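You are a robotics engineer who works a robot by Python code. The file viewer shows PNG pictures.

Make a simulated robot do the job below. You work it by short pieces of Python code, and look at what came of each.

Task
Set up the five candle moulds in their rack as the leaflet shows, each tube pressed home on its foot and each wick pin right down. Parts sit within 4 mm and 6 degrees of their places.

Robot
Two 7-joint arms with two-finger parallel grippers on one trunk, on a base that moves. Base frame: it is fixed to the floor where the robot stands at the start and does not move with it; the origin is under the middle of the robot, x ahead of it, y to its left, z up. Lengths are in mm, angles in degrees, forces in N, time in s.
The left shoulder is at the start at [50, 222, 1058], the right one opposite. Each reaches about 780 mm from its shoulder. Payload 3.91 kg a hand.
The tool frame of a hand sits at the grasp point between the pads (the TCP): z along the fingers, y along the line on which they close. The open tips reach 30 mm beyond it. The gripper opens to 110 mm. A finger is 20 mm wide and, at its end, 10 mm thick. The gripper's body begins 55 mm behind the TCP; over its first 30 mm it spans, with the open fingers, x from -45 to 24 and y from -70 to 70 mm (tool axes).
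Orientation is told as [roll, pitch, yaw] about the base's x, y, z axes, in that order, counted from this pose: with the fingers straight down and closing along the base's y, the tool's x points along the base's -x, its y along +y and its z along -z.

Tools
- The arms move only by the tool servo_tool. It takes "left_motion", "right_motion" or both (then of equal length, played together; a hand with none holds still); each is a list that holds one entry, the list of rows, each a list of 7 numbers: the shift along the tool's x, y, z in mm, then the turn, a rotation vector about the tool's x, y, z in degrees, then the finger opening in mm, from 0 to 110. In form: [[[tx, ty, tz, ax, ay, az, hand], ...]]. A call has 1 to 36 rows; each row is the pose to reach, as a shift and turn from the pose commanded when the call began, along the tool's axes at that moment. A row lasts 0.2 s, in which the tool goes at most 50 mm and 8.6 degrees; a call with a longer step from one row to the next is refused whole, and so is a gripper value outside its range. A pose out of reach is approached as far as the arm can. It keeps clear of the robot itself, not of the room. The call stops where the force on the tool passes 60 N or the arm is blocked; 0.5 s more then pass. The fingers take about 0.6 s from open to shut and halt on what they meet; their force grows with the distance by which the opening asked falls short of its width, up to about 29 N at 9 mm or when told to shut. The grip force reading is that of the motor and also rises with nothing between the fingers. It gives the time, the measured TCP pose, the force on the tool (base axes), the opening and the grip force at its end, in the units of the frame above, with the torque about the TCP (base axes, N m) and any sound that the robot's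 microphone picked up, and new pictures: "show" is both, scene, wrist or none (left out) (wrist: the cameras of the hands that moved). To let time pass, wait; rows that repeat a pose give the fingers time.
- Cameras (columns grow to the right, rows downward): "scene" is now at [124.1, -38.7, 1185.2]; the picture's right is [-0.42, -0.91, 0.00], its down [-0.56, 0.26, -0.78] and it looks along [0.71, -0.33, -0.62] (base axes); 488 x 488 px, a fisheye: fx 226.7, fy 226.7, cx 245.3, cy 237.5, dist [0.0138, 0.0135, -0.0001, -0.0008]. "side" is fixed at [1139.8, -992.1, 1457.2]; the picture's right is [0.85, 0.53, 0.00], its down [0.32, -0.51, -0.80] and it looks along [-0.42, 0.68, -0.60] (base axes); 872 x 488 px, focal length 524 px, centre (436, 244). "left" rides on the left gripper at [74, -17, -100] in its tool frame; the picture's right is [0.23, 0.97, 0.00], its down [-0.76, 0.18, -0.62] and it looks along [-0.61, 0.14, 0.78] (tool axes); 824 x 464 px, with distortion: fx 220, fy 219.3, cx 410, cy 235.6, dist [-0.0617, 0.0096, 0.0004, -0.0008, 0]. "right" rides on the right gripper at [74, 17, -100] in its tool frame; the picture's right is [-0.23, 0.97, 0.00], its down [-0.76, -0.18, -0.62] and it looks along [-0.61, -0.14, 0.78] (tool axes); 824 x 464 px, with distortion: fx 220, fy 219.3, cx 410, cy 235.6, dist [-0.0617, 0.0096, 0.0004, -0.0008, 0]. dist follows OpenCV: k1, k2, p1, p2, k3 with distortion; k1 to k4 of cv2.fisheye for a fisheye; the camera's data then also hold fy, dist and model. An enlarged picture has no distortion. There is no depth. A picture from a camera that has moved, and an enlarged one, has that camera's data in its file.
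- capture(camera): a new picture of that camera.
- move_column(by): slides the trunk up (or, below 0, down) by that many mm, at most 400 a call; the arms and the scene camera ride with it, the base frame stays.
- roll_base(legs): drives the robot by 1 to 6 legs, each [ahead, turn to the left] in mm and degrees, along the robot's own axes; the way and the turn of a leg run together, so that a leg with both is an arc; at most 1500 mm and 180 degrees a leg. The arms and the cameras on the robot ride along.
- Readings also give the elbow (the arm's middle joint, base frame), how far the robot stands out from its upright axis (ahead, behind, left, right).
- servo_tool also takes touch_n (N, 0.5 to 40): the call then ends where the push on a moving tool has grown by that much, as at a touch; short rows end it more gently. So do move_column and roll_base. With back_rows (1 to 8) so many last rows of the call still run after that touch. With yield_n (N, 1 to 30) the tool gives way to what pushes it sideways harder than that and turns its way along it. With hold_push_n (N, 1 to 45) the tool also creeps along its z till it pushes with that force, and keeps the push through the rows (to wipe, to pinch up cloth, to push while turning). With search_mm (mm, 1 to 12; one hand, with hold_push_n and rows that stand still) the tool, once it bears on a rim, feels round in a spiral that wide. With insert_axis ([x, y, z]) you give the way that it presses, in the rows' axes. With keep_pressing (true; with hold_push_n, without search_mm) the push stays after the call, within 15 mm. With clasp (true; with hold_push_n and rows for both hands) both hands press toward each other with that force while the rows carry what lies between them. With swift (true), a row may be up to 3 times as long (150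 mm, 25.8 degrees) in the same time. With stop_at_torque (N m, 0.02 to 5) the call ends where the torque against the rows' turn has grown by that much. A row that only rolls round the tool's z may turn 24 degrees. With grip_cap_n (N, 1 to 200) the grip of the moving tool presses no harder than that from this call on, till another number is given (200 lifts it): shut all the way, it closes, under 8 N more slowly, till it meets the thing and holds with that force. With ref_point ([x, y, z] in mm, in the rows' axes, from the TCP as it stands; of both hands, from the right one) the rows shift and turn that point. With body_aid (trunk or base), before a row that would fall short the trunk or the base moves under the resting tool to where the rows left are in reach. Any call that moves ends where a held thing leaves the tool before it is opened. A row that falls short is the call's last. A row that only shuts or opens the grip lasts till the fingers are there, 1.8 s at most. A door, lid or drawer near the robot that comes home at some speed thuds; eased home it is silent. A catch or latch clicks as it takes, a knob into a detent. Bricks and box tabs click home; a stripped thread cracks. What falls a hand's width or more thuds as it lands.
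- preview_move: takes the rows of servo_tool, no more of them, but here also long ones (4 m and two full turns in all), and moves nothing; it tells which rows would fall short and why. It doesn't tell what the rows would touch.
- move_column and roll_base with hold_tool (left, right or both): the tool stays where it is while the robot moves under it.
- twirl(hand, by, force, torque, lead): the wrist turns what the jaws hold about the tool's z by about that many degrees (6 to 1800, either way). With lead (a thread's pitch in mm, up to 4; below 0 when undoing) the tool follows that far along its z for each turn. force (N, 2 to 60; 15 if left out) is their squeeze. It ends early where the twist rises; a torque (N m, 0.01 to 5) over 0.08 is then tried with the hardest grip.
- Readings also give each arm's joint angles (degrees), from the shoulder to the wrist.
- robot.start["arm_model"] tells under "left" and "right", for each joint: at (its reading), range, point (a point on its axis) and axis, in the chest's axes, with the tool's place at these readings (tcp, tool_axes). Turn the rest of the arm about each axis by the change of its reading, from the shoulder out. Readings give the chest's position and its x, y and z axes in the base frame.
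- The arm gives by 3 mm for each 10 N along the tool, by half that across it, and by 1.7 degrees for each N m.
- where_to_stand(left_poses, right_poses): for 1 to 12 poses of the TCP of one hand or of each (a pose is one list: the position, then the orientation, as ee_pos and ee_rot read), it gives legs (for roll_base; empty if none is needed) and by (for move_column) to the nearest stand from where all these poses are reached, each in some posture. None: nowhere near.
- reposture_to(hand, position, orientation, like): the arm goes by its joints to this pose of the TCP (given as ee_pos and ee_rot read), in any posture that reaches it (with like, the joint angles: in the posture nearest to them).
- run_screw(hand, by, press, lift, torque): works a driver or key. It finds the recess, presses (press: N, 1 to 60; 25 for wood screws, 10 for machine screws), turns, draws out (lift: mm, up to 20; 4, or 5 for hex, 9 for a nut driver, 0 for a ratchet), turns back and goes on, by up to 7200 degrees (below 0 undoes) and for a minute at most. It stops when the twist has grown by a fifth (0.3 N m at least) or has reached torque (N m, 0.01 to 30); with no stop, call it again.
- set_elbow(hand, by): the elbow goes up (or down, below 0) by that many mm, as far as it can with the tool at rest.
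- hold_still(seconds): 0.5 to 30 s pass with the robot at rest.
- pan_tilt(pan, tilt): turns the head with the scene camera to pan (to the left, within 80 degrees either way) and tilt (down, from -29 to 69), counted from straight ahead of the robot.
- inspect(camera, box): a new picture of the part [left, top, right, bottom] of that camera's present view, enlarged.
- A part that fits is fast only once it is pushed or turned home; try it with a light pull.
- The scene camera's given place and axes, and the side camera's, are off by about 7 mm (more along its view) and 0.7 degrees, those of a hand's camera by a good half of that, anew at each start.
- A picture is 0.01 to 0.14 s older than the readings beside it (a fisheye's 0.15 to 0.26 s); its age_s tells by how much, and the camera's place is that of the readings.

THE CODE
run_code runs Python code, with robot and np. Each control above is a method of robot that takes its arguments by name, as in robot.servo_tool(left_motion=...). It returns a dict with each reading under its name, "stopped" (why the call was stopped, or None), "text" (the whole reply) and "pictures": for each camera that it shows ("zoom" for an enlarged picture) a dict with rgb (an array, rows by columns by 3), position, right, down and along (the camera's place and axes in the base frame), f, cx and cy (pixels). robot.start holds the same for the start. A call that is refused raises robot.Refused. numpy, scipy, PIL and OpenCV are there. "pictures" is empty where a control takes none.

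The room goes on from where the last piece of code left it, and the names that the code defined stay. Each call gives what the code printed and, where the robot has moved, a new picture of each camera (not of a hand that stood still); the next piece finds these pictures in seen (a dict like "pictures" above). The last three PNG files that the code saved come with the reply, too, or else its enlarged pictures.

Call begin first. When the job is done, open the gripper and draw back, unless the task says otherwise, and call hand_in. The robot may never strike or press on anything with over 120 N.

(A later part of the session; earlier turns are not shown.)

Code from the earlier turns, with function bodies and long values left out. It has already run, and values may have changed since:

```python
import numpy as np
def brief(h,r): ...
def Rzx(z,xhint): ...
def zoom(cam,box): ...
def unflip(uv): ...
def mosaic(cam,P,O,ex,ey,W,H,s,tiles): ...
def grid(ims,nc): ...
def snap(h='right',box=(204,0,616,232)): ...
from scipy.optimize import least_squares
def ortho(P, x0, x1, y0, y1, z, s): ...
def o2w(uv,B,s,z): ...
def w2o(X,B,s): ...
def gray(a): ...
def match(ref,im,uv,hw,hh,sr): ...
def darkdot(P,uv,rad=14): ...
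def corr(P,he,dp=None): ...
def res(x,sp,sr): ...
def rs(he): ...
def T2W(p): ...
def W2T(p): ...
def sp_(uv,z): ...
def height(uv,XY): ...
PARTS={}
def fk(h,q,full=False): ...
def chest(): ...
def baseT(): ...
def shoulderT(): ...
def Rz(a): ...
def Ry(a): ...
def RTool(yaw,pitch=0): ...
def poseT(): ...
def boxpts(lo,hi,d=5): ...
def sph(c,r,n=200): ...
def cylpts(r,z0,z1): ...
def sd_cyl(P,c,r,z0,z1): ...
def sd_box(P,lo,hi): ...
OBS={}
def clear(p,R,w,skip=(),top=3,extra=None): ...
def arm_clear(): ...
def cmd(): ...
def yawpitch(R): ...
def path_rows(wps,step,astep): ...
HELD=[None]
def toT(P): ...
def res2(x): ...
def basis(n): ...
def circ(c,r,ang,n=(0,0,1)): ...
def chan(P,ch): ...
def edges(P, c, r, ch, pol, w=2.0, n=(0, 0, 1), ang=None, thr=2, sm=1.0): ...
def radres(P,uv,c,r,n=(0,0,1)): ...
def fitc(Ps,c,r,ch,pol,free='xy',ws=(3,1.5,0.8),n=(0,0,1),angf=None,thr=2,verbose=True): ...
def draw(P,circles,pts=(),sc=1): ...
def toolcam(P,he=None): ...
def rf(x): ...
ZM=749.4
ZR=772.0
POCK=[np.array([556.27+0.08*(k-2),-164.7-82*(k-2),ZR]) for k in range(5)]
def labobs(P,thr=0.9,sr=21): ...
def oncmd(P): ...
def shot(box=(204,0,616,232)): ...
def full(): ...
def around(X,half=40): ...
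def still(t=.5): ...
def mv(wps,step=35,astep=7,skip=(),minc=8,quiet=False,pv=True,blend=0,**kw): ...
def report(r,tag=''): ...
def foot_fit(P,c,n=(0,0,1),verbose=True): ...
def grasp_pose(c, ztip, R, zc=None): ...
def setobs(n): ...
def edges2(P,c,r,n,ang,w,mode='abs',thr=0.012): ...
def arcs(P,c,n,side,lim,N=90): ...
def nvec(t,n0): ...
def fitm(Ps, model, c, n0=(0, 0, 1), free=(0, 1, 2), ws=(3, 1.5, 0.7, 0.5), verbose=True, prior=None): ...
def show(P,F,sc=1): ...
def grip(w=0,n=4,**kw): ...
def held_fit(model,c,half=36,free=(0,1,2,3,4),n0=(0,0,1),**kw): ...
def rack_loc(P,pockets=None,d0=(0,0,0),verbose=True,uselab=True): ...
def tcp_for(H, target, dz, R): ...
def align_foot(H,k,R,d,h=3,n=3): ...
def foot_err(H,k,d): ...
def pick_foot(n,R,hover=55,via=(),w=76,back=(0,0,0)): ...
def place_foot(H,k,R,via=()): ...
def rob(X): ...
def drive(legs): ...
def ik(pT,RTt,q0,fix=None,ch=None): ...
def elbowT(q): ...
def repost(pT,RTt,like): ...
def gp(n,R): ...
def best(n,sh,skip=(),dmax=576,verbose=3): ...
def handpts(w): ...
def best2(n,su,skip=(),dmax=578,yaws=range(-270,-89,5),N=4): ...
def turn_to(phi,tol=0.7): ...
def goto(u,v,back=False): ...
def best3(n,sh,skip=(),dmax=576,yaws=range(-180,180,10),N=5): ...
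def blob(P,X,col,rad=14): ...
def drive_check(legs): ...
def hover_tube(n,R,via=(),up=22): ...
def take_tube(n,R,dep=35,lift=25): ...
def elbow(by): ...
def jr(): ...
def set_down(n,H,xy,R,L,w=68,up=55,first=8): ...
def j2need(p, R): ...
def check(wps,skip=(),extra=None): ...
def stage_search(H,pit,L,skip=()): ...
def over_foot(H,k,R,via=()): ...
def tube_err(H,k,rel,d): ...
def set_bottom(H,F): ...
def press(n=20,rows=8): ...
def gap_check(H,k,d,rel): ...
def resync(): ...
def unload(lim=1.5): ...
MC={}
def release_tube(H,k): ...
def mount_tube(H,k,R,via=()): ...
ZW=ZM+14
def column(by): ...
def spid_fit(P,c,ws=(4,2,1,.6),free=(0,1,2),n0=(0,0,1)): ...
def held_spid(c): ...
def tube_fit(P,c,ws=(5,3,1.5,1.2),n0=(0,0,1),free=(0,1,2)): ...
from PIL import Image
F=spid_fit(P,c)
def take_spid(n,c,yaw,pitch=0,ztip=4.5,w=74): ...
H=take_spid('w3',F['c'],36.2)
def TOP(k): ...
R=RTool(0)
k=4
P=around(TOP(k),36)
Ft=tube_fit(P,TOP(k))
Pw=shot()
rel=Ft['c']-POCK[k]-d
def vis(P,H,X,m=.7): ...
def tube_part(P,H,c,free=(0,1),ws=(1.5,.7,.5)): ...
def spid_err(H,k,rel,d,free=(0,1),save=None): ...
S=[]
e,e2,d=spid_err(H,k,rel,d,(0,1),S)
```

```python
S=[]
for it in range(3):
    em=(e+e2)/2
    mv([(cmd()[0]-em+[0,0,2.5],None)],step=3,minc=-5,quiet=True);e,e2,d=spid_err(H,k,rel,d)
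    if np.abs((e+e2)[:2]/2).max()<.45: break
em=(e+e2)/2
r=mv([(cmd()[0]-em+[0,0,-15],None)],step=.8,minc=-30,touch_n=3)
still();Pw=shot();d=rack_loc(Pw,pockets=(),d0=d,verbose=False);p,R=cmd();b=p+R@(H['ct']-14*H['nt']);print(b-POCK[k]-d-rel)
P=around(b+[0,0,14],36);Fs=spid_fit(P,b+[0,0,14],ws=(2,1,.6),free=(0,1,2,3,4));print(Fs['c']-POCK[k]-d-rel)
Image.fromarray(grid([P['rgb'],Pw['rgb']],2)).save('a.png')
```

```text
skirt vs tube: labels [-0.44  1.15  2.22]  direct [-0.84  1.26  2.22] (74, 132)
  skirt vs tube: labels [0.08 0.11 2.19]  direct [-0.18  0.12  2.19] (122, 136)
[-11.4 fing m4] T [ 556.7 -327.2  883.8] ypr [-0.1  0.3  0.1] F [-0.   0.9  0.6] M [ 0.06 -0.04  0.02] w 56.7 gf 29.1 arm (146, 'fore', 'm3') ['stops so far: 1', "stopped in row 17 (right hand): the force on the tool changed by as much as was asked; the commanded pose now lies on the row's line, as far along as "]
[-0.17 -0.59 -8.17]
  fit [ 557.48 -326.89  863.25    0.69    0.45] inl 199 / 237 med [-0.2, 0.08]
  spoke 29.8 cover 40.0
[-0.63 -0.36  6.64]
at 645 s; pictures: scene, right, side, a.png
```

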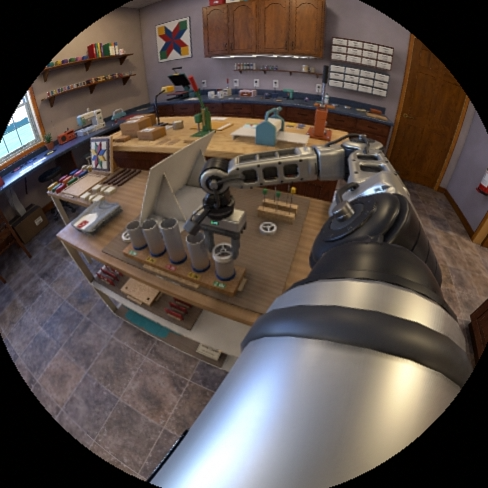

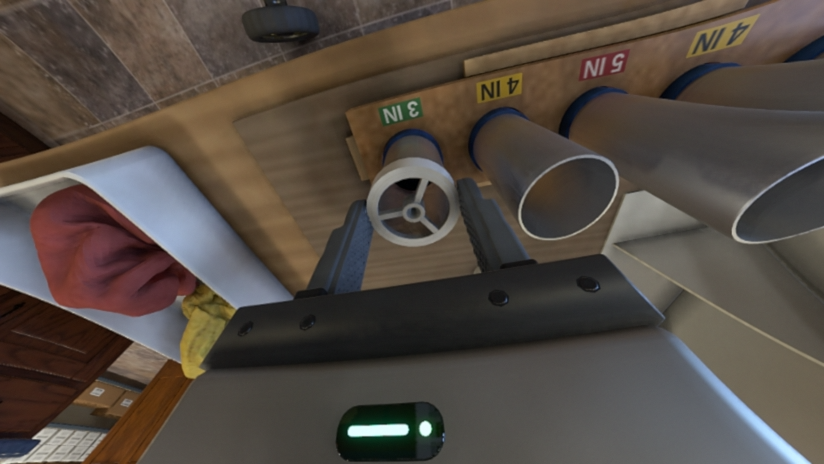

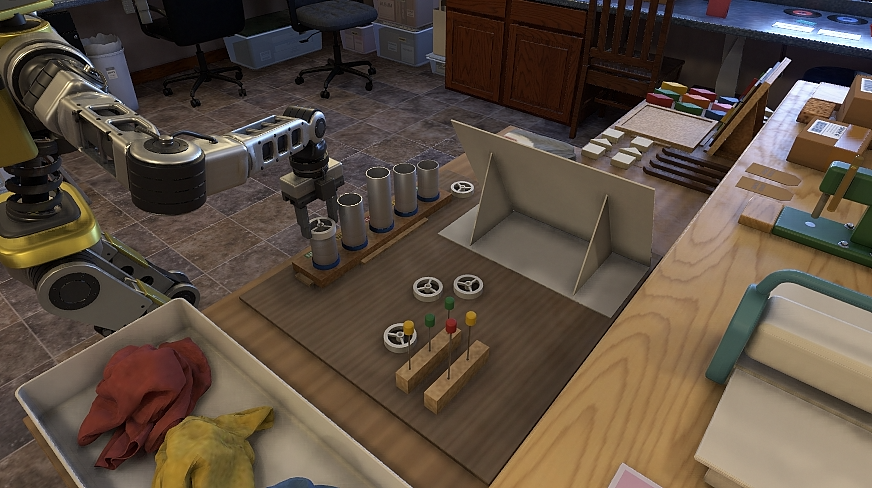

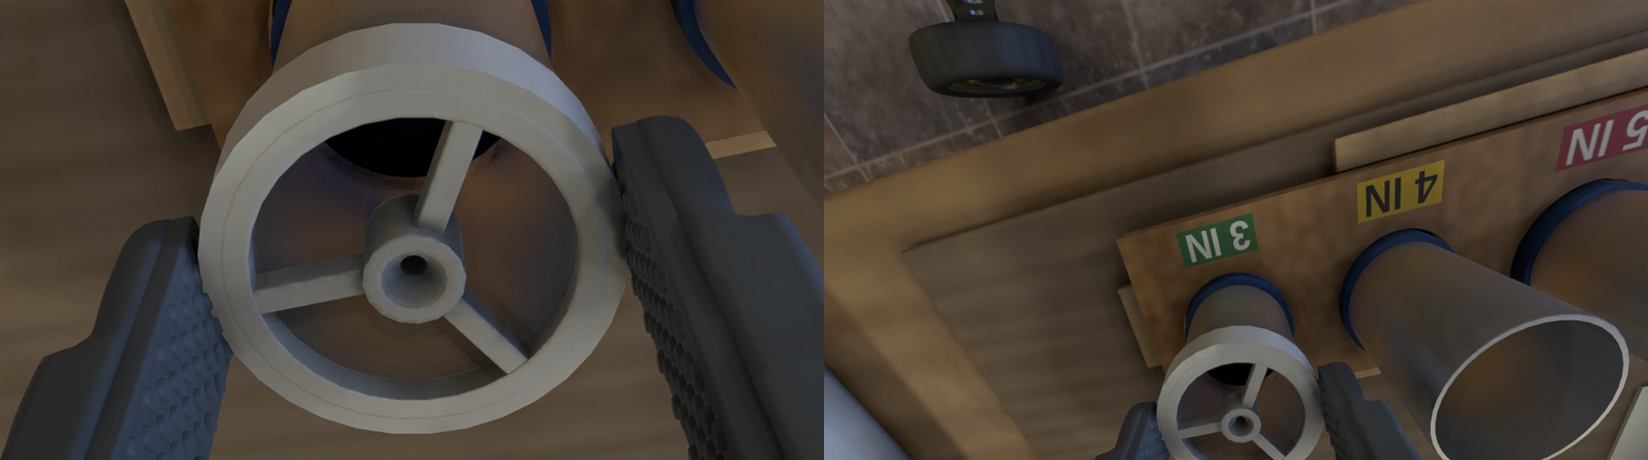

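```python
def spid_state(H,k,rel,d):
    still();Pw=shot();d=rack_loc(Pw,pockets=(),d0=d,verbose=False);p,R=cmd();c=p+R@H['ct']
    P=around(c,36);Fs=spid_fit(P,c,ws=(2,1,.6));print('  spider top vs tube top',(Fs['c']-POCK[k]-d-rel).round(2));return Fs['c']-POCK[k]-d-rel,d
r=mv([(cmd()[0]+[0,0,-8],None)],step=.8,minc=-30,touch_n=8);x,d=spid_state(H,k,rel,d)
unload()
SP={}
def release_spid(k):
    HELD[0]=None;grip(67,quiet=True);top=TOP(k)[2]+6
    OBS['m%d'%k]=(POCK[k][:2],29.6,ZR,top+5)
    mv([(np.r_[cmd()[0][:2],top+48],None)],step=8,minc=0)
    still();c=np.r_[POCK[k][:2],top];P=around(c,38);F=spid_fit(P,c,free=(0,1,2,3,4));d=rack_loc(shot(),pockets=(),verbose=False);SP[k]=F['c']-POCK[k]-d;print('spider top rel. pocket',SP[k],'tube',MC[k])
    return P,F
P,F=release_spid(k)
Image.fromarray(grid([show(P,F),P['rgb']],2)).save('a.png')
```

```text
[-12.5 fing m4] T [ 556.8 -326.9  883.8] ypr [-0.1  0.3  0.2] F [ 0.9 -0.5 -0.3] M [-0.01 -0.02  0.  ] w 56.7 gf 29.2 arm (147, 'fore', 'm3') ['stops so far: 1', "stopped in row 7 (right hand): the force on the tool changed by as much as was asked; the commanded pose now lies on the row's line, as far along as t"]
  fit [ 557.94 -327.12  862.45    0.      0.  ] inl 197 / 236 med [-0.09, 0.15]
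  spoke 30.0 cover 41.0
  spider top vs tube top [-0.02 -0.45  5.77]
  unloaded 0.0
[2.2 fing m4] T [ 555.3 -329.6  910.4] ypr [-0.1  0.3  0.2] F [-0.2 -0.6  0. ] M [ 0.01 -0.02  0.01] w 66.7 gf 0.1 arm (174, 'fore', 'm3') ['stops so far: 1']
  fit [ 558.28 -325.87  862.5    -0.17    0.07] inl 219 / 237 med [-0.07, 0.17]
  spoke 30.0 cover 41.0
spider top rel. pocket [ 0.5   0.4  91.55] tube [ 0.69  0.54 85.58]
at 651 s; pictures: scene, right, side, a.png
```

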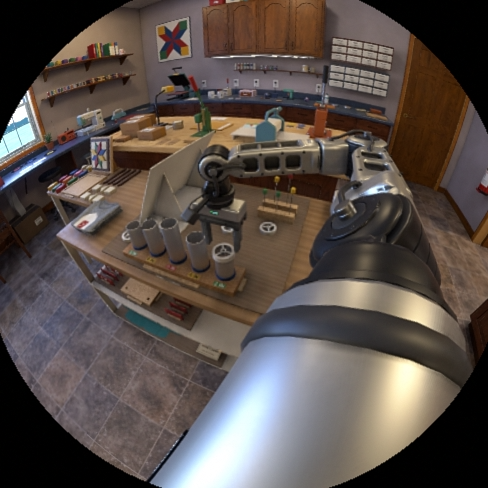

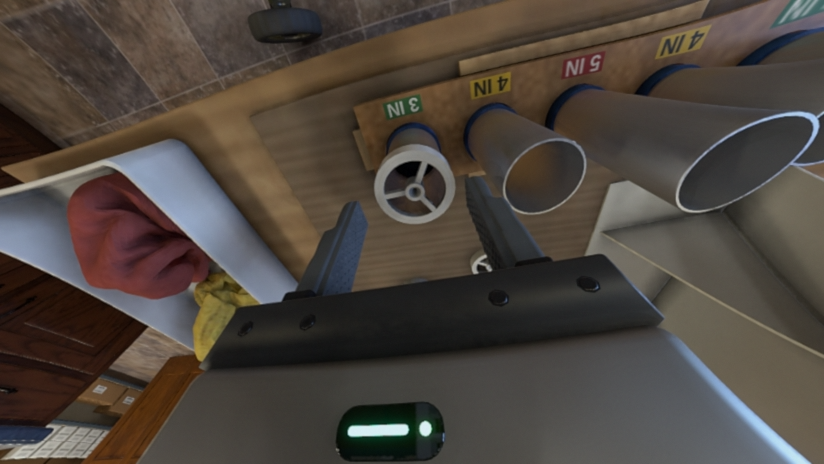

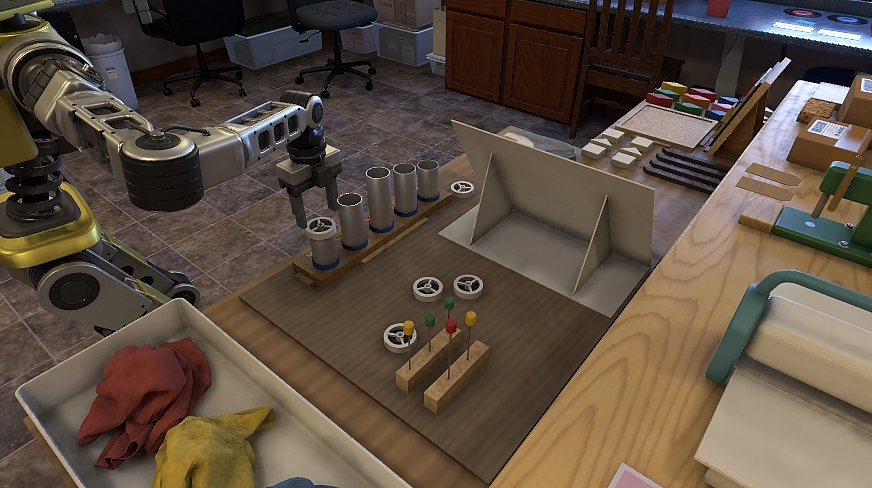

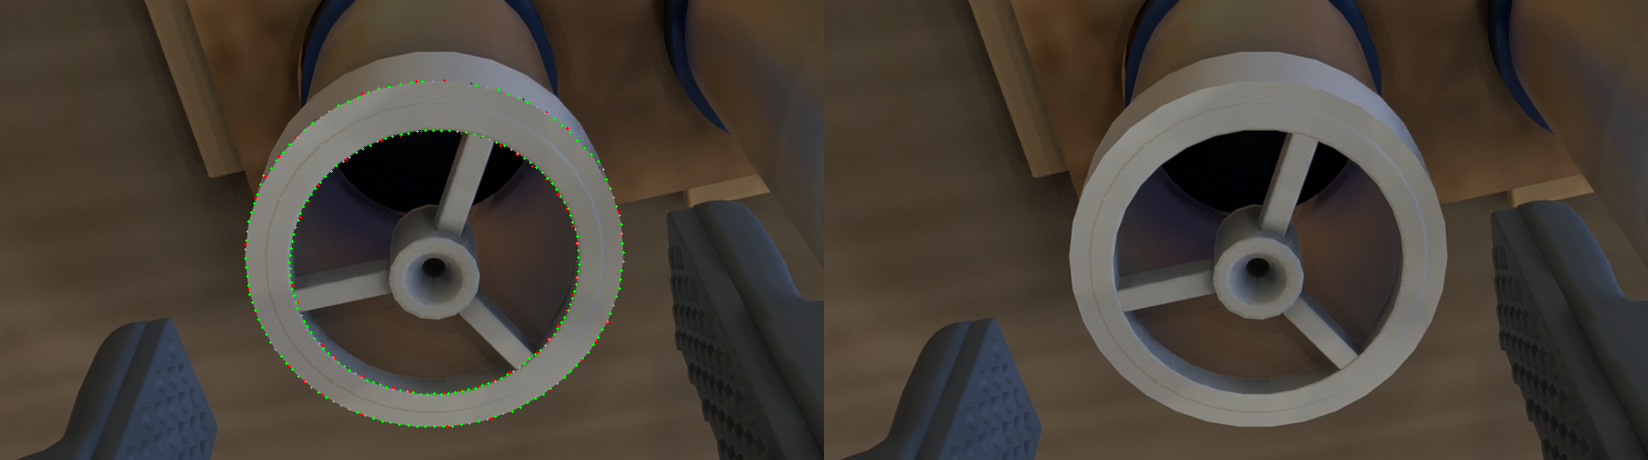

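```python
R=RTool(0)
c=np.r_[PARTS['w4'][:2],ZW]
mv([(np.array([600,-350,935.]),R,74),(np.array([c[0]-15,c[1],915.]),R),(np.array([c[0]-8,c[1],860]),R)],step=22,blend=.4,minc=12);jr()
still();P=around(c,38);F=spid_fit(P,c)
for y in np.array([0,-120,120])+(F['spoke']-30):
    for pt in(0,-8):
        Rr=RTool(y,pt);print(round(y),pt,clear(grasp_pose(F['c'],ZM+4.5,Rr,ZM+9),Rr,74,('w4','table'),3))
Image.fromarray(grid([show(P,F),P['rgb']],2)).save('a.png')
```

```text
[14.0 fing m3] T [ 799.2 -378.4  858.8] ypr [-0.1  0.3  0.1] F [ 0.   0.5 -0.4] M [-0.01 -0.01 -0.05] w 73.7 gf 0.0 arm (127, 'fore', 'pY1') ['stops so far: 1']
   q [36.7, 86.4, -52.7, 64.9, -85.6, 74.3, -121.6] elbow [ 638. -607. 1126.]
  fit [ 809.09 -375.86  763.03    0.      0.  ] inl 230 / 239 med [-0.07, 0.15]
  spoke 86.8 cover 48.0
57 0 [(6.1, 'body', 'pG1'), (11.1, 'fing', 'b1'), (17.3, 'fing', 'pG1')]
57 -8 [(11.9, 'fing', 'b1'), (14.9, 'body', 'pG1'), (21.3, 'fing', 'pG1')]
-63 0 [(9.1, 'fing', 'b1'), (10.1, 'body', 'pG1'), (19.0, 'body', 'pG2')]
-63 -8 [(9.8, 'fing', 'b1'), (18.9, 'body', 'pG2'), (20.9, 'fing', 'pG2')]
177 0 [(-1.8, 'cam', 'pG1'), (0.3, 'cam', 'pY1'), (19.5, 'cam', 'pR')]
177 -8 [(-2.4, 'cam', 'pG1'), (1.2, 'cam', 'pR'), (5.4, 'cam', 'pY1')]
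at 654 s; pictures: scene, right, side, a.png
```

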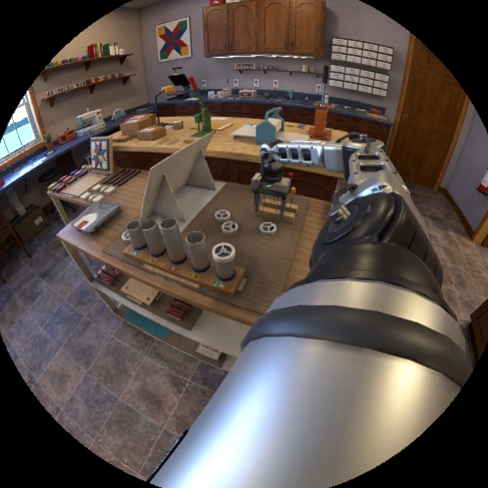

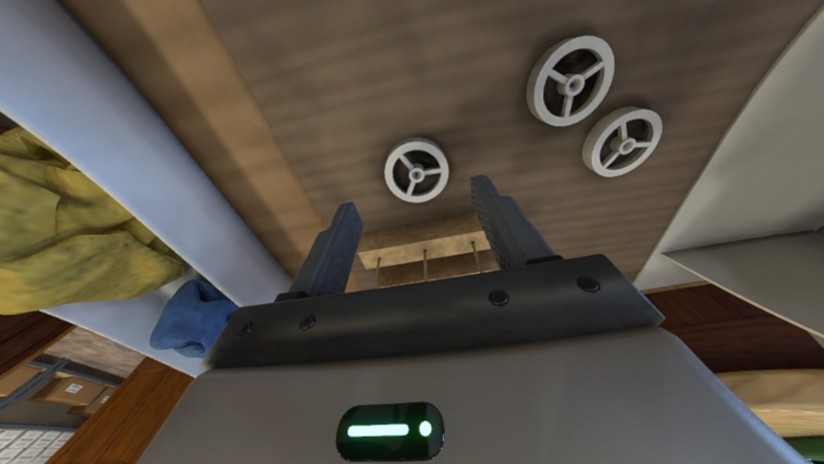

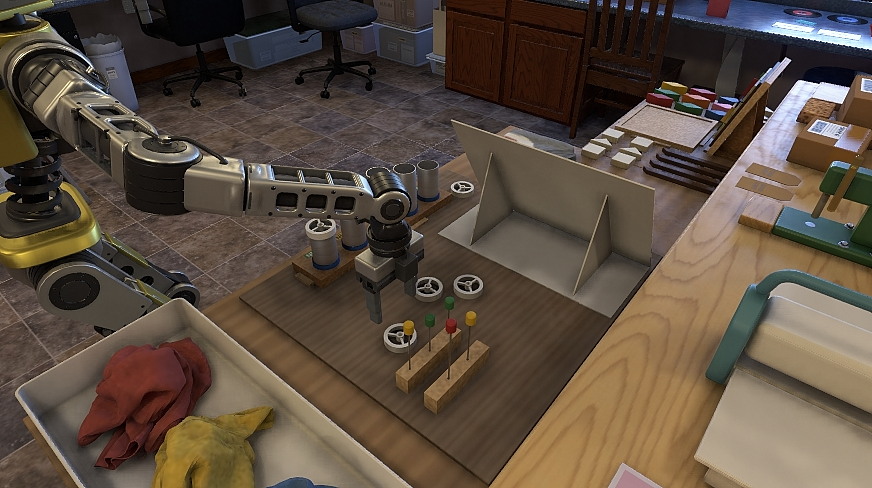

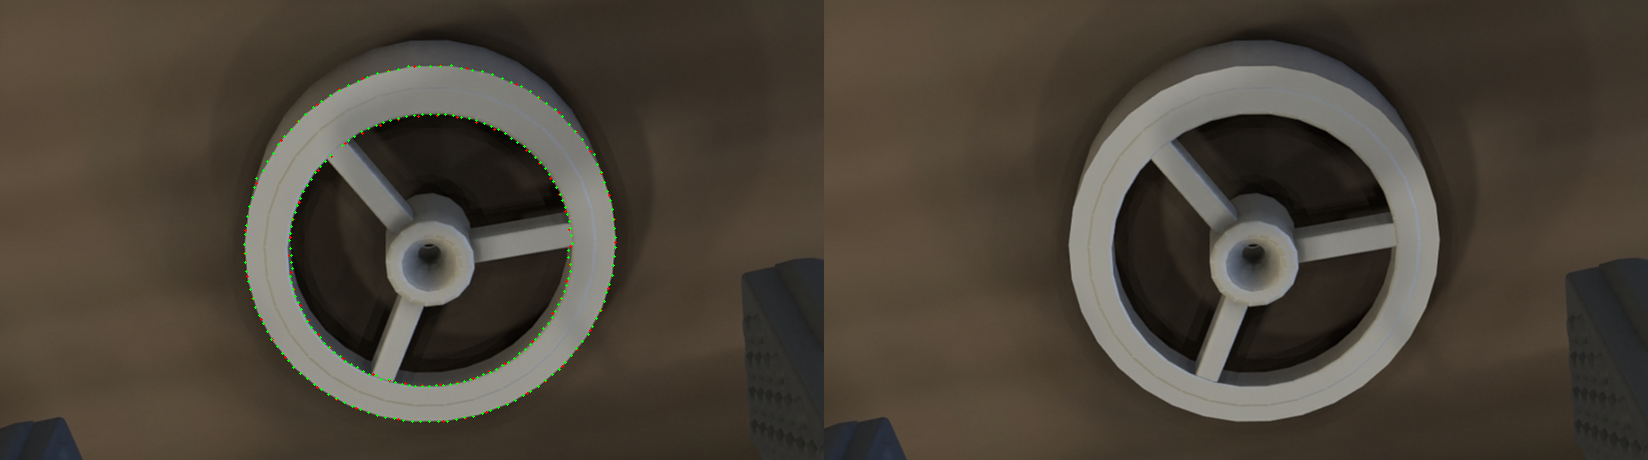

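```python
k=3
for y in range(-40,41,10):
    Rr=RTool(y);yp=(y-(F['spoke']-30)+60)%120-60
    Rp=RTool(yp)
    print(y,clear(grasp_pose(F['c'],ZM+4.5,Rr,ZM+9),Rr,72,('w4','table'),2),'place',round(yp),clear(TOP(k)+[0,0,27],Rp,67,('m3',),2))
```

```text
-40 [(14.4, 'body', 'pG2'), (19.8, 'fing', 'b1')] place 23 [(9.0, 'fing', 'm2'), (14.4, 'fing', 'm4')]
-30 [(15.0, 'body', 'pG2'), (18.7, 'box', 'pG1')] place 33 [(14.3, 'fing', 'm2'), (17.3, 'fing', 'm4')]
-20 [(21.1, 'box', 'pG1'), (21.5, 'body', 'pG2')] place 43 [(21.7, 'fing', 'm2'), (22.3, 'fing', 'm4')]
-10 [(22.9, 'box', 'pG1'), (30.9, 'body', 'pG2')] place 53 [(28.6, 'fing', 'm4'), (30.0, 'fing', 'm2')]
0 [(22.4, 'box', 'pG1'), (27.6, 'box', 'pG2')] place -57 [(30.1, 'fing', 'm4'), (34.2, 'fing', 'm2')]
10 [(19.8, 'box', 'pG1'), (27.0, 'box', 'pG2')] place -47 [(23.6, 'fing', 'm4'), (25.9, 'fing', 'm2')]
20 [(18.9, 'box', 'pG1'), (29.1, 'body', 'pY1')] place -37 [(17.9, 'fing', 'm2'), (18.3, 'fing', 'm4')]
30 [(22.0, 'box', 'pG1'), (26.2, 'fing', 'b1')] place -27 [(11.4, 'fing', 'm2'), (14.9, 'fing', 'm4')]
40 [(18.8, 'body', 'pG1'), (19.8, 'fing', 'b1')] place -17 [(7.4, 'fing', 'm2'), (13.5, 'fing', 'm4')]
at 654 s; pictures: none, as the robot has not moved
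```

```python
Rr=RTool(-22)
mv([(np.r_[F['c'][:2],862],Rr,72)],step=10,astep=5,minc=12,blend=.4)
H=take_spid('w4',F['c'],-22,w=72);jr()
def place_yaw(H,near=0):
    s=RTool(0)@H['st'];a=np.degrees(np.arctan2(s[1],s[0]));return near+((30-a-near+60)%120-60)
print(place_yaw(H,40))
```

```text
[35.7 fing pG2] T [ 809.9 -378.5  861.7] ypr [-22.2   0.2   0.1] F [0.5 0.6 0.6] M [-0.02 -0.01 -0.01] w 72.0 gf 0.1 arm (126, 'fore', 'pY1') ['stops so far: 1']
[6.9 fing w4] T [ 808.9 -375.2  804.1] ypr [-22.1   0.1   0.1] F [-0.8  0.2  0.1] M [-0.01 -0.02 -0.03] w 72.0 gf 0.1 arm (79, 'fore', 'pY1') ['stops so far: 1']
  fit [ 808.65 -376.76  762.56    0.      0.  ] inl 221 / 239 med [-0.06, 0.17]
  spoke 86.6 cover 49.0
  spoke rel. tool 108.6
[4.5 fing table] T [ 808.7 -376.6  783. ] ypr [-22.1   0.2   0. ] F [-0.7 -1.1  0.2] M [-0.02  0.04  0.  ] w 72.0 gf 0.1 arm (66, 'fore', 'pY1') ['stops so far: 1']
[4.5 fing table] T [ 807.4 -376.2  785.1] ypr [-22.   -0.4   0. ] F [-0.4  0.5  0.4] M [ 0.01  0.01 -0.02] w 57.2 gf 29.3 arm (68, 'fore', 'pY1') ['stops so far: 1']
[17.0 fing table] T [ 809.3 -376.4  810.1] ypr [-22.   -0.4   0.1] F [ 0.2 -0.2 -1.3] M [-0.02  0.03  0.  ] w 57.2 gf 29.2 arm (85, 'fore', 'pY1') ['stops so far: 1']
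  fit [ 808.91 -376.97  787.75    0.36   -0.18] inl 188 / 238 med [-0.05, 0.2]
  spoke 86.3 cover 52.0
  held [-0.33 -0.1  21.15] [-0.01 -0.   -1.  ]
   q [34.3, 79.9, -53.2, 56.9, -87.4, 69.9, -102.8] elbow [ 631. -590. 1096.]
41.71102570861275
at 663 s; pictures: scene, right, side, a.png
```

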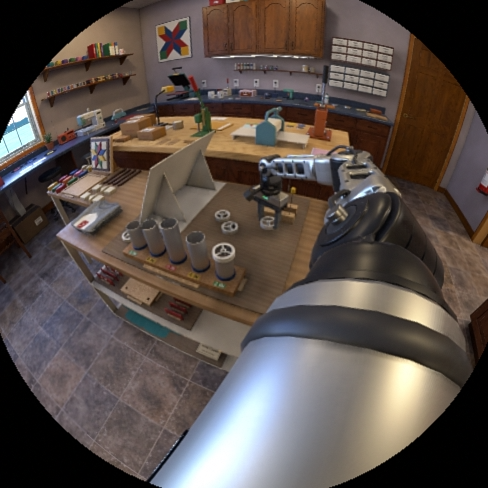

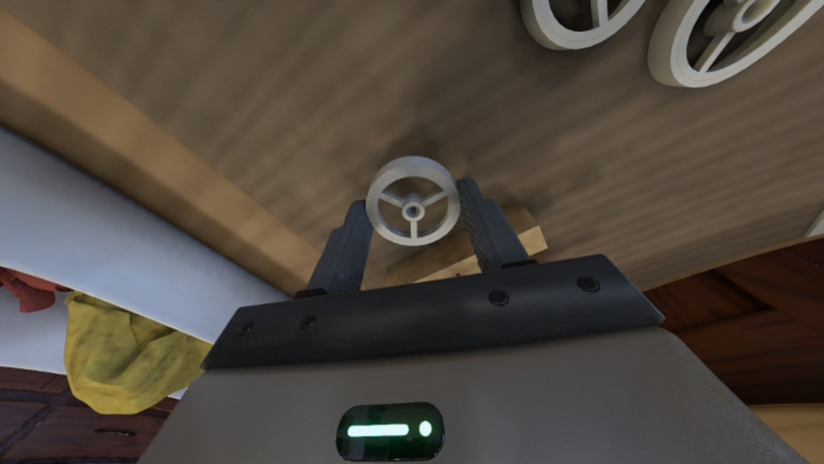

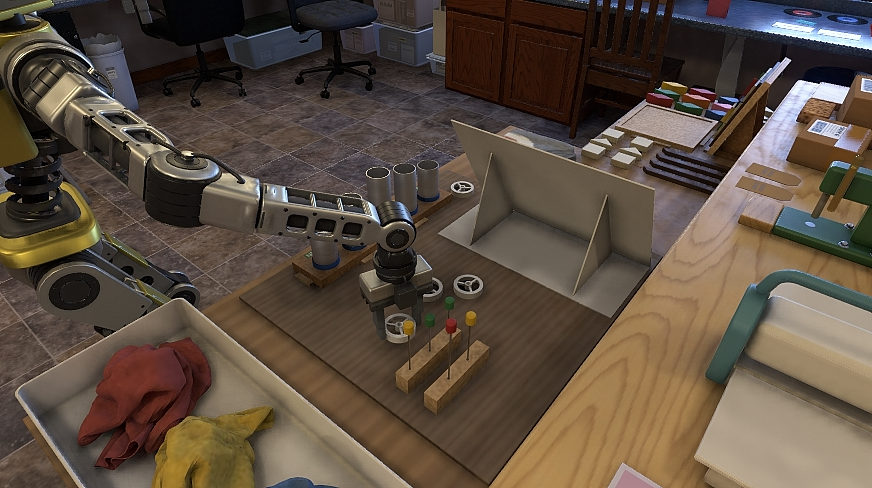

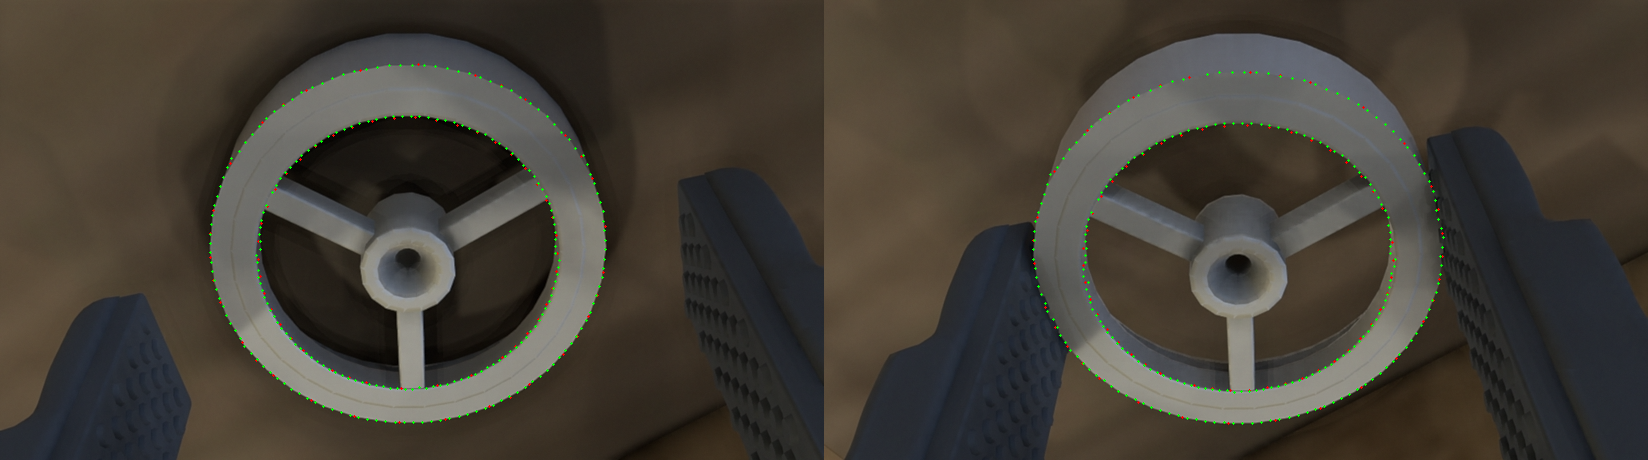

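```python
k=3;R=RTool(place_yaw(H,40))
mv([(np.array([785,-372,870.]),None),(np.array([750,-350,945.]),None)],step=18,minc=12)
mv([(tcp_for(H,TOP(k)+[50,0,42],-14,R),R),(tcp_for(H,TOP(k)+[0,0,27],-14,R),R)],step=16,astep=6,minc=12,blend=.4);jr()
S=[];rel=MC[k].copy();still();d=rack_loc(shot(),pockets=())
e,e2,d=spid_err(H,k,rel,d,(0,1,2),S)
Image.fromarray(grid(S,2)).save('a.png')
```

```text
[25.5 box pG1] T [ 749.7 -348.   946.4] ypr [-22.   -0.5  -0. ] F [-1.4  0.1  0.7] M [ 0.01 -0.03  0.01] w 57.2 gf 28.8 arm (232, 'fore', 'pY1') ['stops so far: 1']
[26.3 held m3] T [ 556.6 -246.8  944.3] ypr [41.7 -0.2 -0.3] F [ 0.3  0.3 -0.9] M [ 0.01  0.01 -0.01] w 57.2 gf 28.8 arm (181, 'fore', 'm2') ['stops so far: 1']
   q [55.0, 68.2, -48.3, 100.2, -101.0, 100.7, -113.9] elbow [ 624. -522. 1085.]
  rack d [ 0.21  0.73 -0.49] pockets [] labs [(0, [0.1, 0.1]), (1, [0.1, 0.0]), (2, [-0.0, -0.1]), (3, [0.0, -0.0]), (4, [0.0, -0.1]), (5, [-0.0, -0.0]), (6, [-0.0, -0.0]), (7, [-0.0, 0.0]), (8, [-0.0, 0.2]), (9, [-0.1, 0.3])]
  skirt vs tube: labels [-0.33 -0.4  27.22]  direct [-0.22 -0.59 26.95] (102, 114)
at 670 s; pictures: scene, right, side, a.png
```

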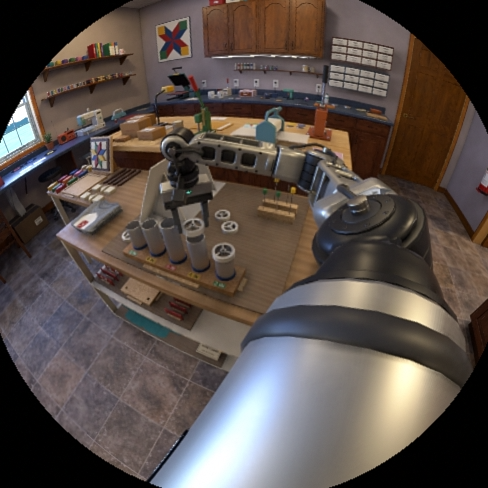

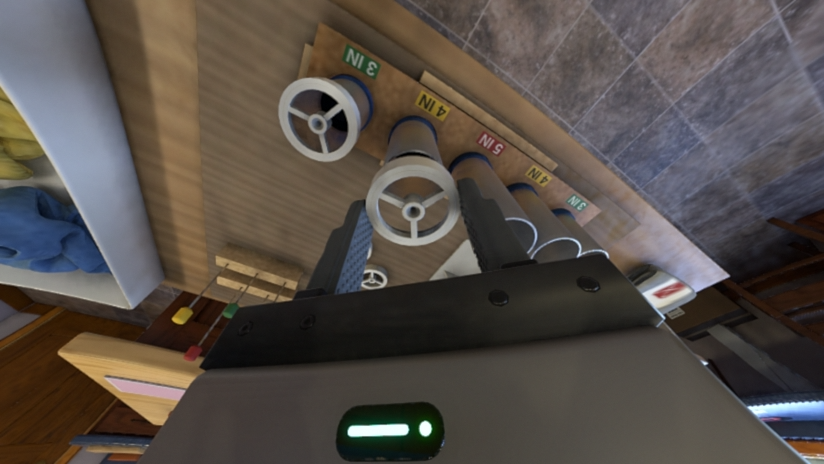

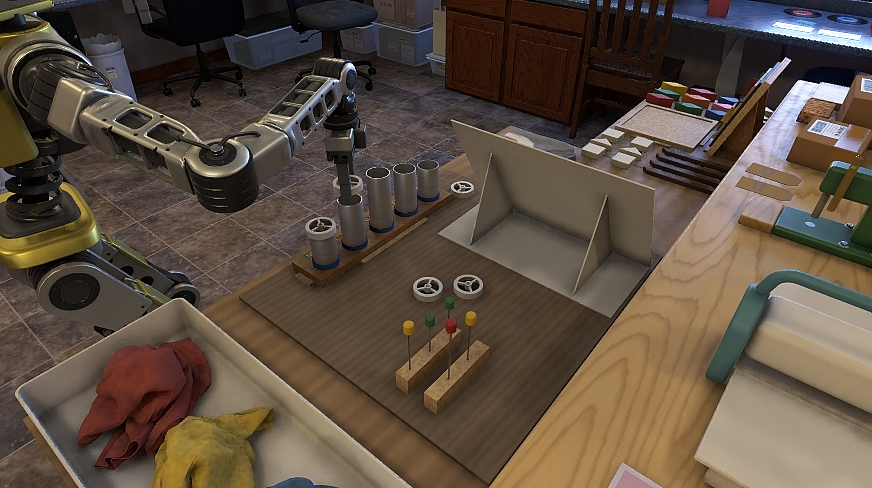

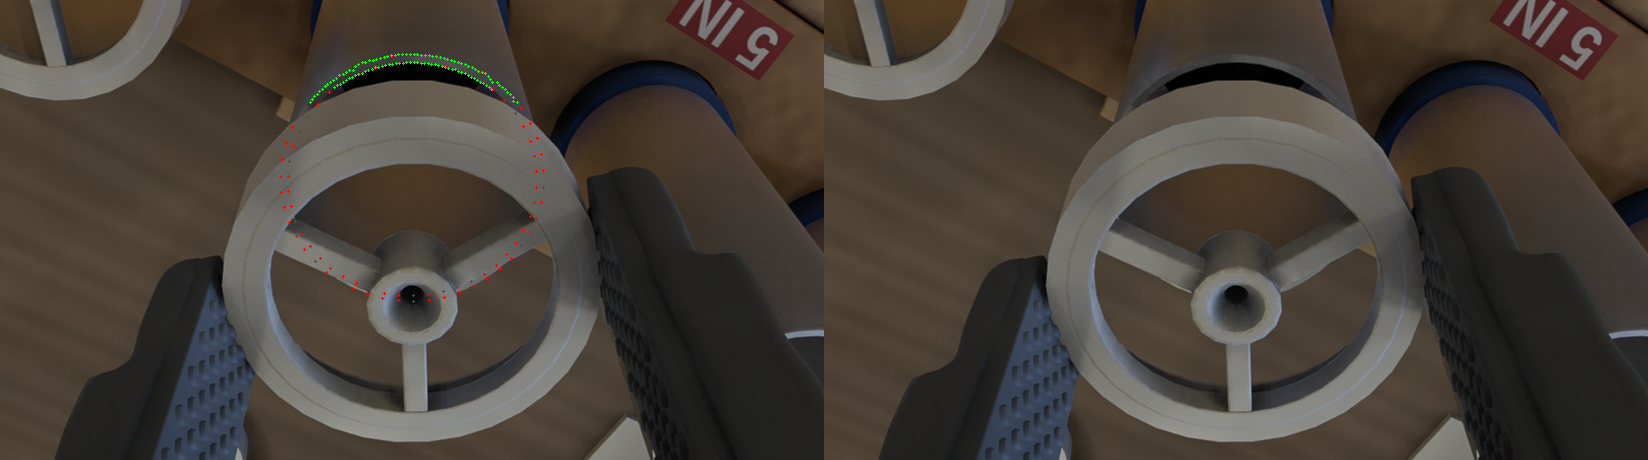

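```python
def seat_spid(H,k,rel,e,e2,d):
    S=[]
    def mean(e,e2):
        assert np.linalg.norm(e-e2)<1.3,(e,e2)
        return (e+e2)/2
    mv([(cmd()[0]-mean(e,e2)+[0,0,7],None)],step=5,minc=0,quiet=True);e,e2,d=spid_err(H,k,rel,d,(0,1),S)
    for it in range(4):
        mv([(cmd()[0]-mean(e,e2)*([1,1,1] if it==0 else [.7,.7,1])+[0,0,2.3],None)],step=2,minc=-5,quiet=True);e,e2,d=spid_err(H,k,rel,d)
        if np.linalg.norm(mean(e,e2)[:2])<.55: break
    r=mv([(cmd()[0]-mean(e,e2)*[.7,.7,1]+[0,0,-15],None)],step=.8,minc=-30,touch_n=3)
    x,d=spid_state(H,k,rel,d)
    Image.fromarray(grid(S,2)).save('a.png')
    assert x[2]<9,x
    r=mv([(cmd()[0]+[0,0,-8],None)],step=.8,minc=-30,touch_n=8);x,d=spid_state(H,k,rel,d)
    assert x[2]<7.3,x
    unload()
    P,F=release_spid(k)
    Image.fromarray(grid(S+[show(P,F),P['rgb']],2)).save('a.png')
seat_spid(H,k,rel,e,e2,d)
```

```text
skirt vs tube: labels [-0.51  0.06  6.62]  direct [-0.36 -0.03  6.62] (157, 160)
  skirt vs tube: labels [-0.28 -0.64  3.07]  direct [-0.15 -0.72  3.07] (147, 176)
  skirt vs tube: labels [-0.32 -0.1   2.65]  direct [-0.22 -0.18  2.65] (149, 176)
[-11.8 fing m3] T [ 557.4 -245.9  909. ] ypr [41.7 -0.2 -0.2] F [-0.3  0.1  1.3] M [-0.02  0.01 -0.01] w 57.2 gf 28.8 arm (147, 'fore', 'm2') ['stops so far: 1', "stopped in row 18 (right hand): the force on the tool changed by as much as was asked; the commanded pose now lies on the row's line, as far along as "]
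  fit [ 558.19 -246.17  887.83    0.      0.  ] inl 194 / 234 med [-0.08, 0.17]
  spoke 31.2 cover 42.0
  spider top vs tube top [-0.13 -0.15  5.38]
[-12.7 fing m3] T [ 557.3 -245.5  909. ] ypr [41.7 -0.2 -0.2] F [0.4 0.9 1.4] M [0.02 0.03 0.02] w 57.2 gf 28.7 arm (147, 'fore', 'm2') ['stops so far: 1', "stopped in row 7 (right hand): the force on the tool changed by as much as was asked; the commanded pose now lies on the row's line, as far along as t"]
  fit [ 558.21 -246.16  887.8     0.      0.  ] inl 193 / 234 med [-0.08, 0.17]
  spoke 31.2 cover 42.0
  spider top vs tube top [-0.2   0.32  5.36]
  unloaded 0.0
[3.2 fing m3] T [ 557.3 -248.3  935.8] ypr [41.7 -0.2 -0.2] F [ 0.5  0.1 -0.9] M [ 0.   -0.01  0.  ] w 67.1 gf 0.0 arm (174, 'fore', 'm2') ['stops so far: 1']
  fit [ 557.77 -245.42  888.13   -0.01    0.34] inl 215 / 239 med [-0.08, 0.15]
  spoke 30.5 cover 44.0
spider top rel. pocket [  0.59  -0.38 116.53] tube [  1.03  -0.74 110.99]
at 686 s; pictures: scene, right, side, a.png
```

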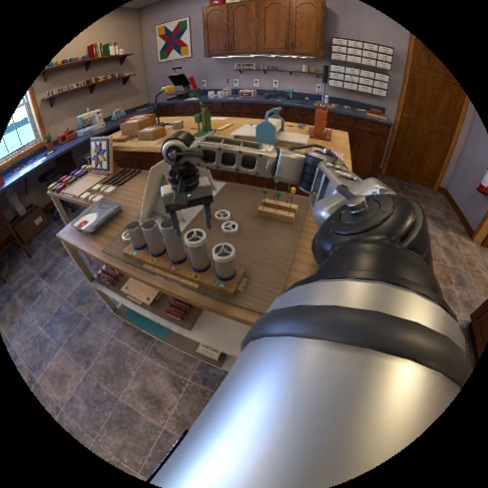

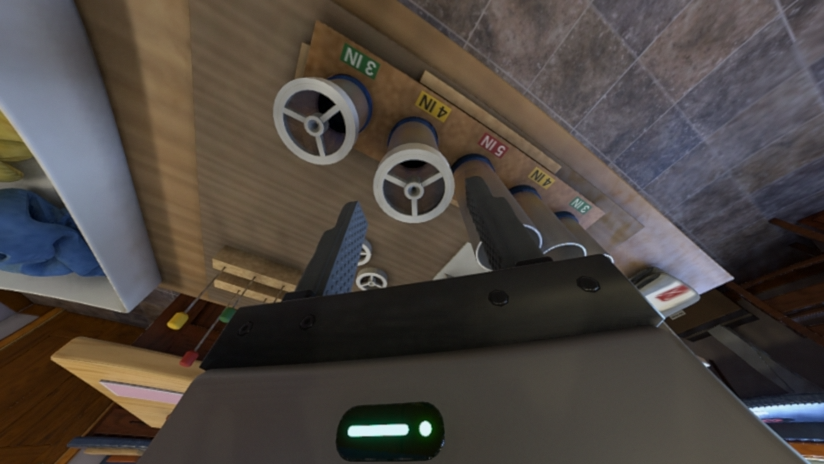

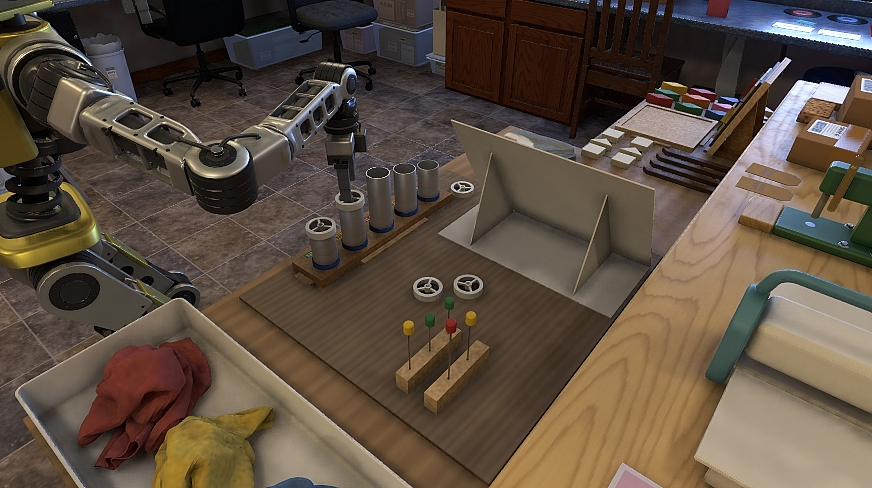

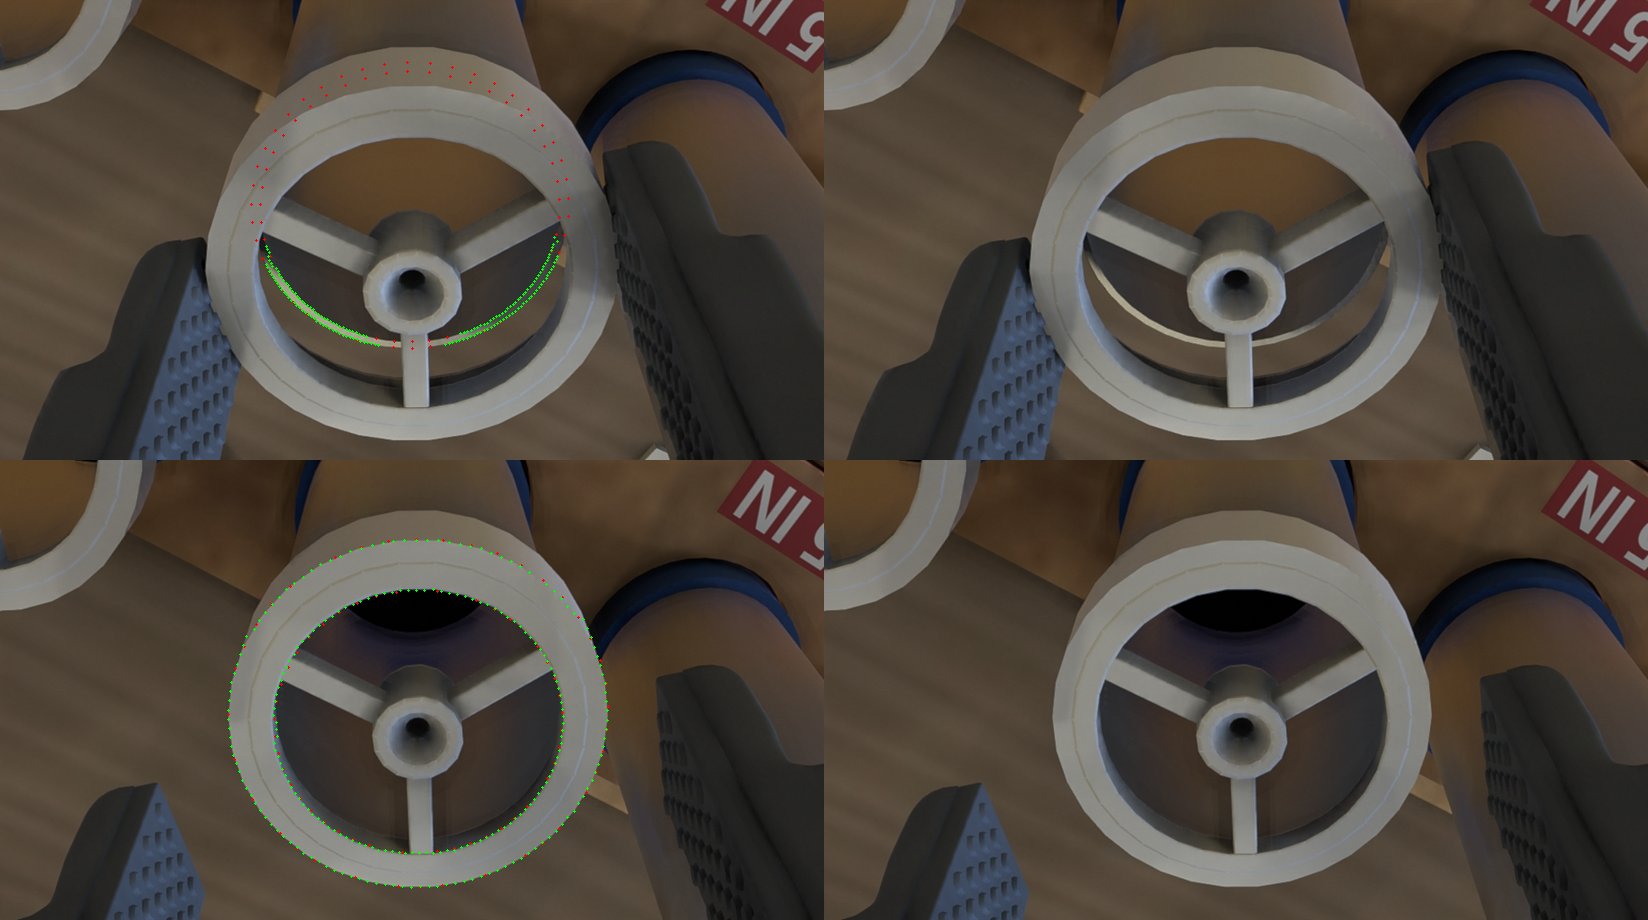

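```python
mv([(np.array([557,-250,985.]),None),(np.array([520,-280,1010.]),RTool(10))],step=18,minc=8,blend=.4);jr()
print(drive_check([[222,0]]))
assert drive_check([[222,0]])[0]>40
b=baseT();print(b[:2]+222*np.array([np.cos(np.radians(b[2])),np.sin(np.radians(b[2]))]))
```

```text
[24.1 fing m2] T [ 518.3 -281.1 1009.5] ypr [10.2 -0.3  0. ] F [ 0.1  0.4 -0.6] M [0.   0.   0.01] w 67.1 gf 0.1 arm (214, 'upper', 'tub') ['stops so far: 1']
   q [65.0, 72.0, -49.3, 111.7, -91.2, 108.4, -71.9] elbow [ 630. -532. 1109.]
(70.1, 'fing', 'm2')
[ 146.85 -388.72]
at 688 s; pictures: scene, right, side
```

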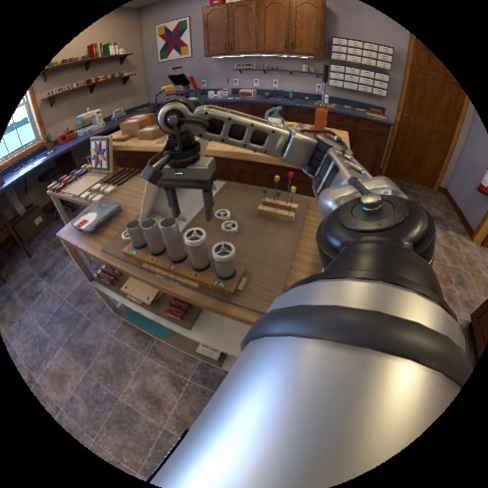

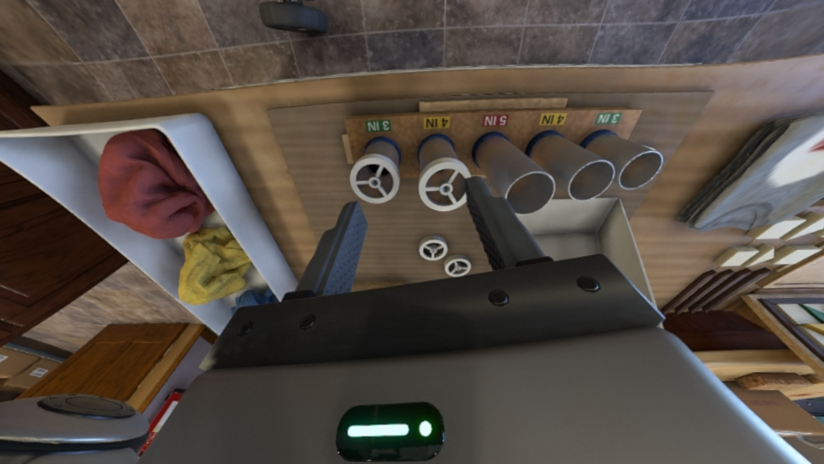

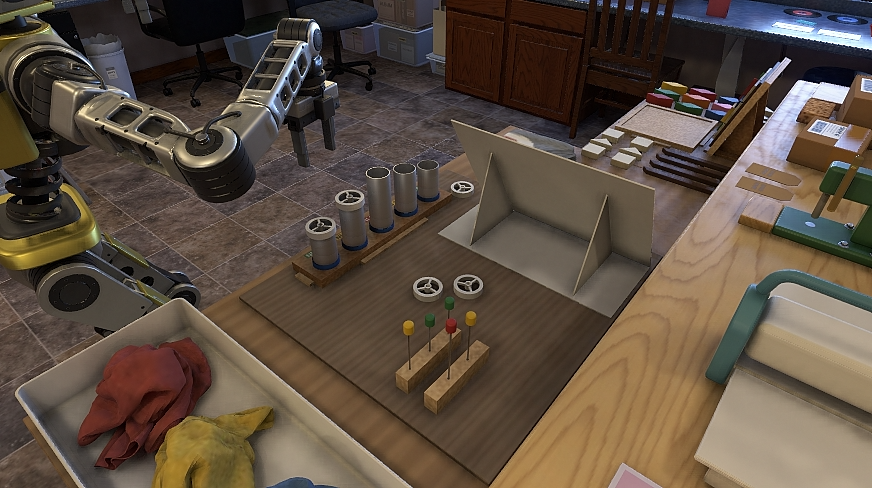

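```python
r=drive([[222,0]]);jr();print(r['text'][-400:])
```

```text
base [ 147.7 -383.6   81.4] shoulder [ 375. -367. 1142.] dt 1.9 None
 T [ 554.   -58.7 1008.3] ypr [10.2 -0.2  0. ] F [0.2 0.2 0.3] M [-0.04 -0.04  0.02] w 67.1 gf 0.2 arm (139, 'fore', 'leaf') ['stops so far: 1']
   q [65.0, 71.9, -49.3, 111.6, -91.2, 108.4, -72.1] elbow [ 664. -311. 1107.]
t_joint angles: [65.0, 71.9, -49.3, 111.6, -91.2, 108.4, -72.1]
right_elbow: [617.0, -395.8, 1107.0]
trunk travel left (down, up): [-385.0, 98.0]
robot x, y, heading: [98.3, -396.8, 73.6]
stands out: [444.0, 293.0, 546.0, 569.0]
chest position: [95.7, -399.8, 1142.2]
chest axes: [[0.2793, 0.9602, -0.0002], [-0.9602, 0.2793, 0.0], [0.0001, 0.0002, 1.0]]
head pan, tilt: [-59.9, 42.1]
stops so far: 1
at 690 s; pictures: scene, right, left, side
```

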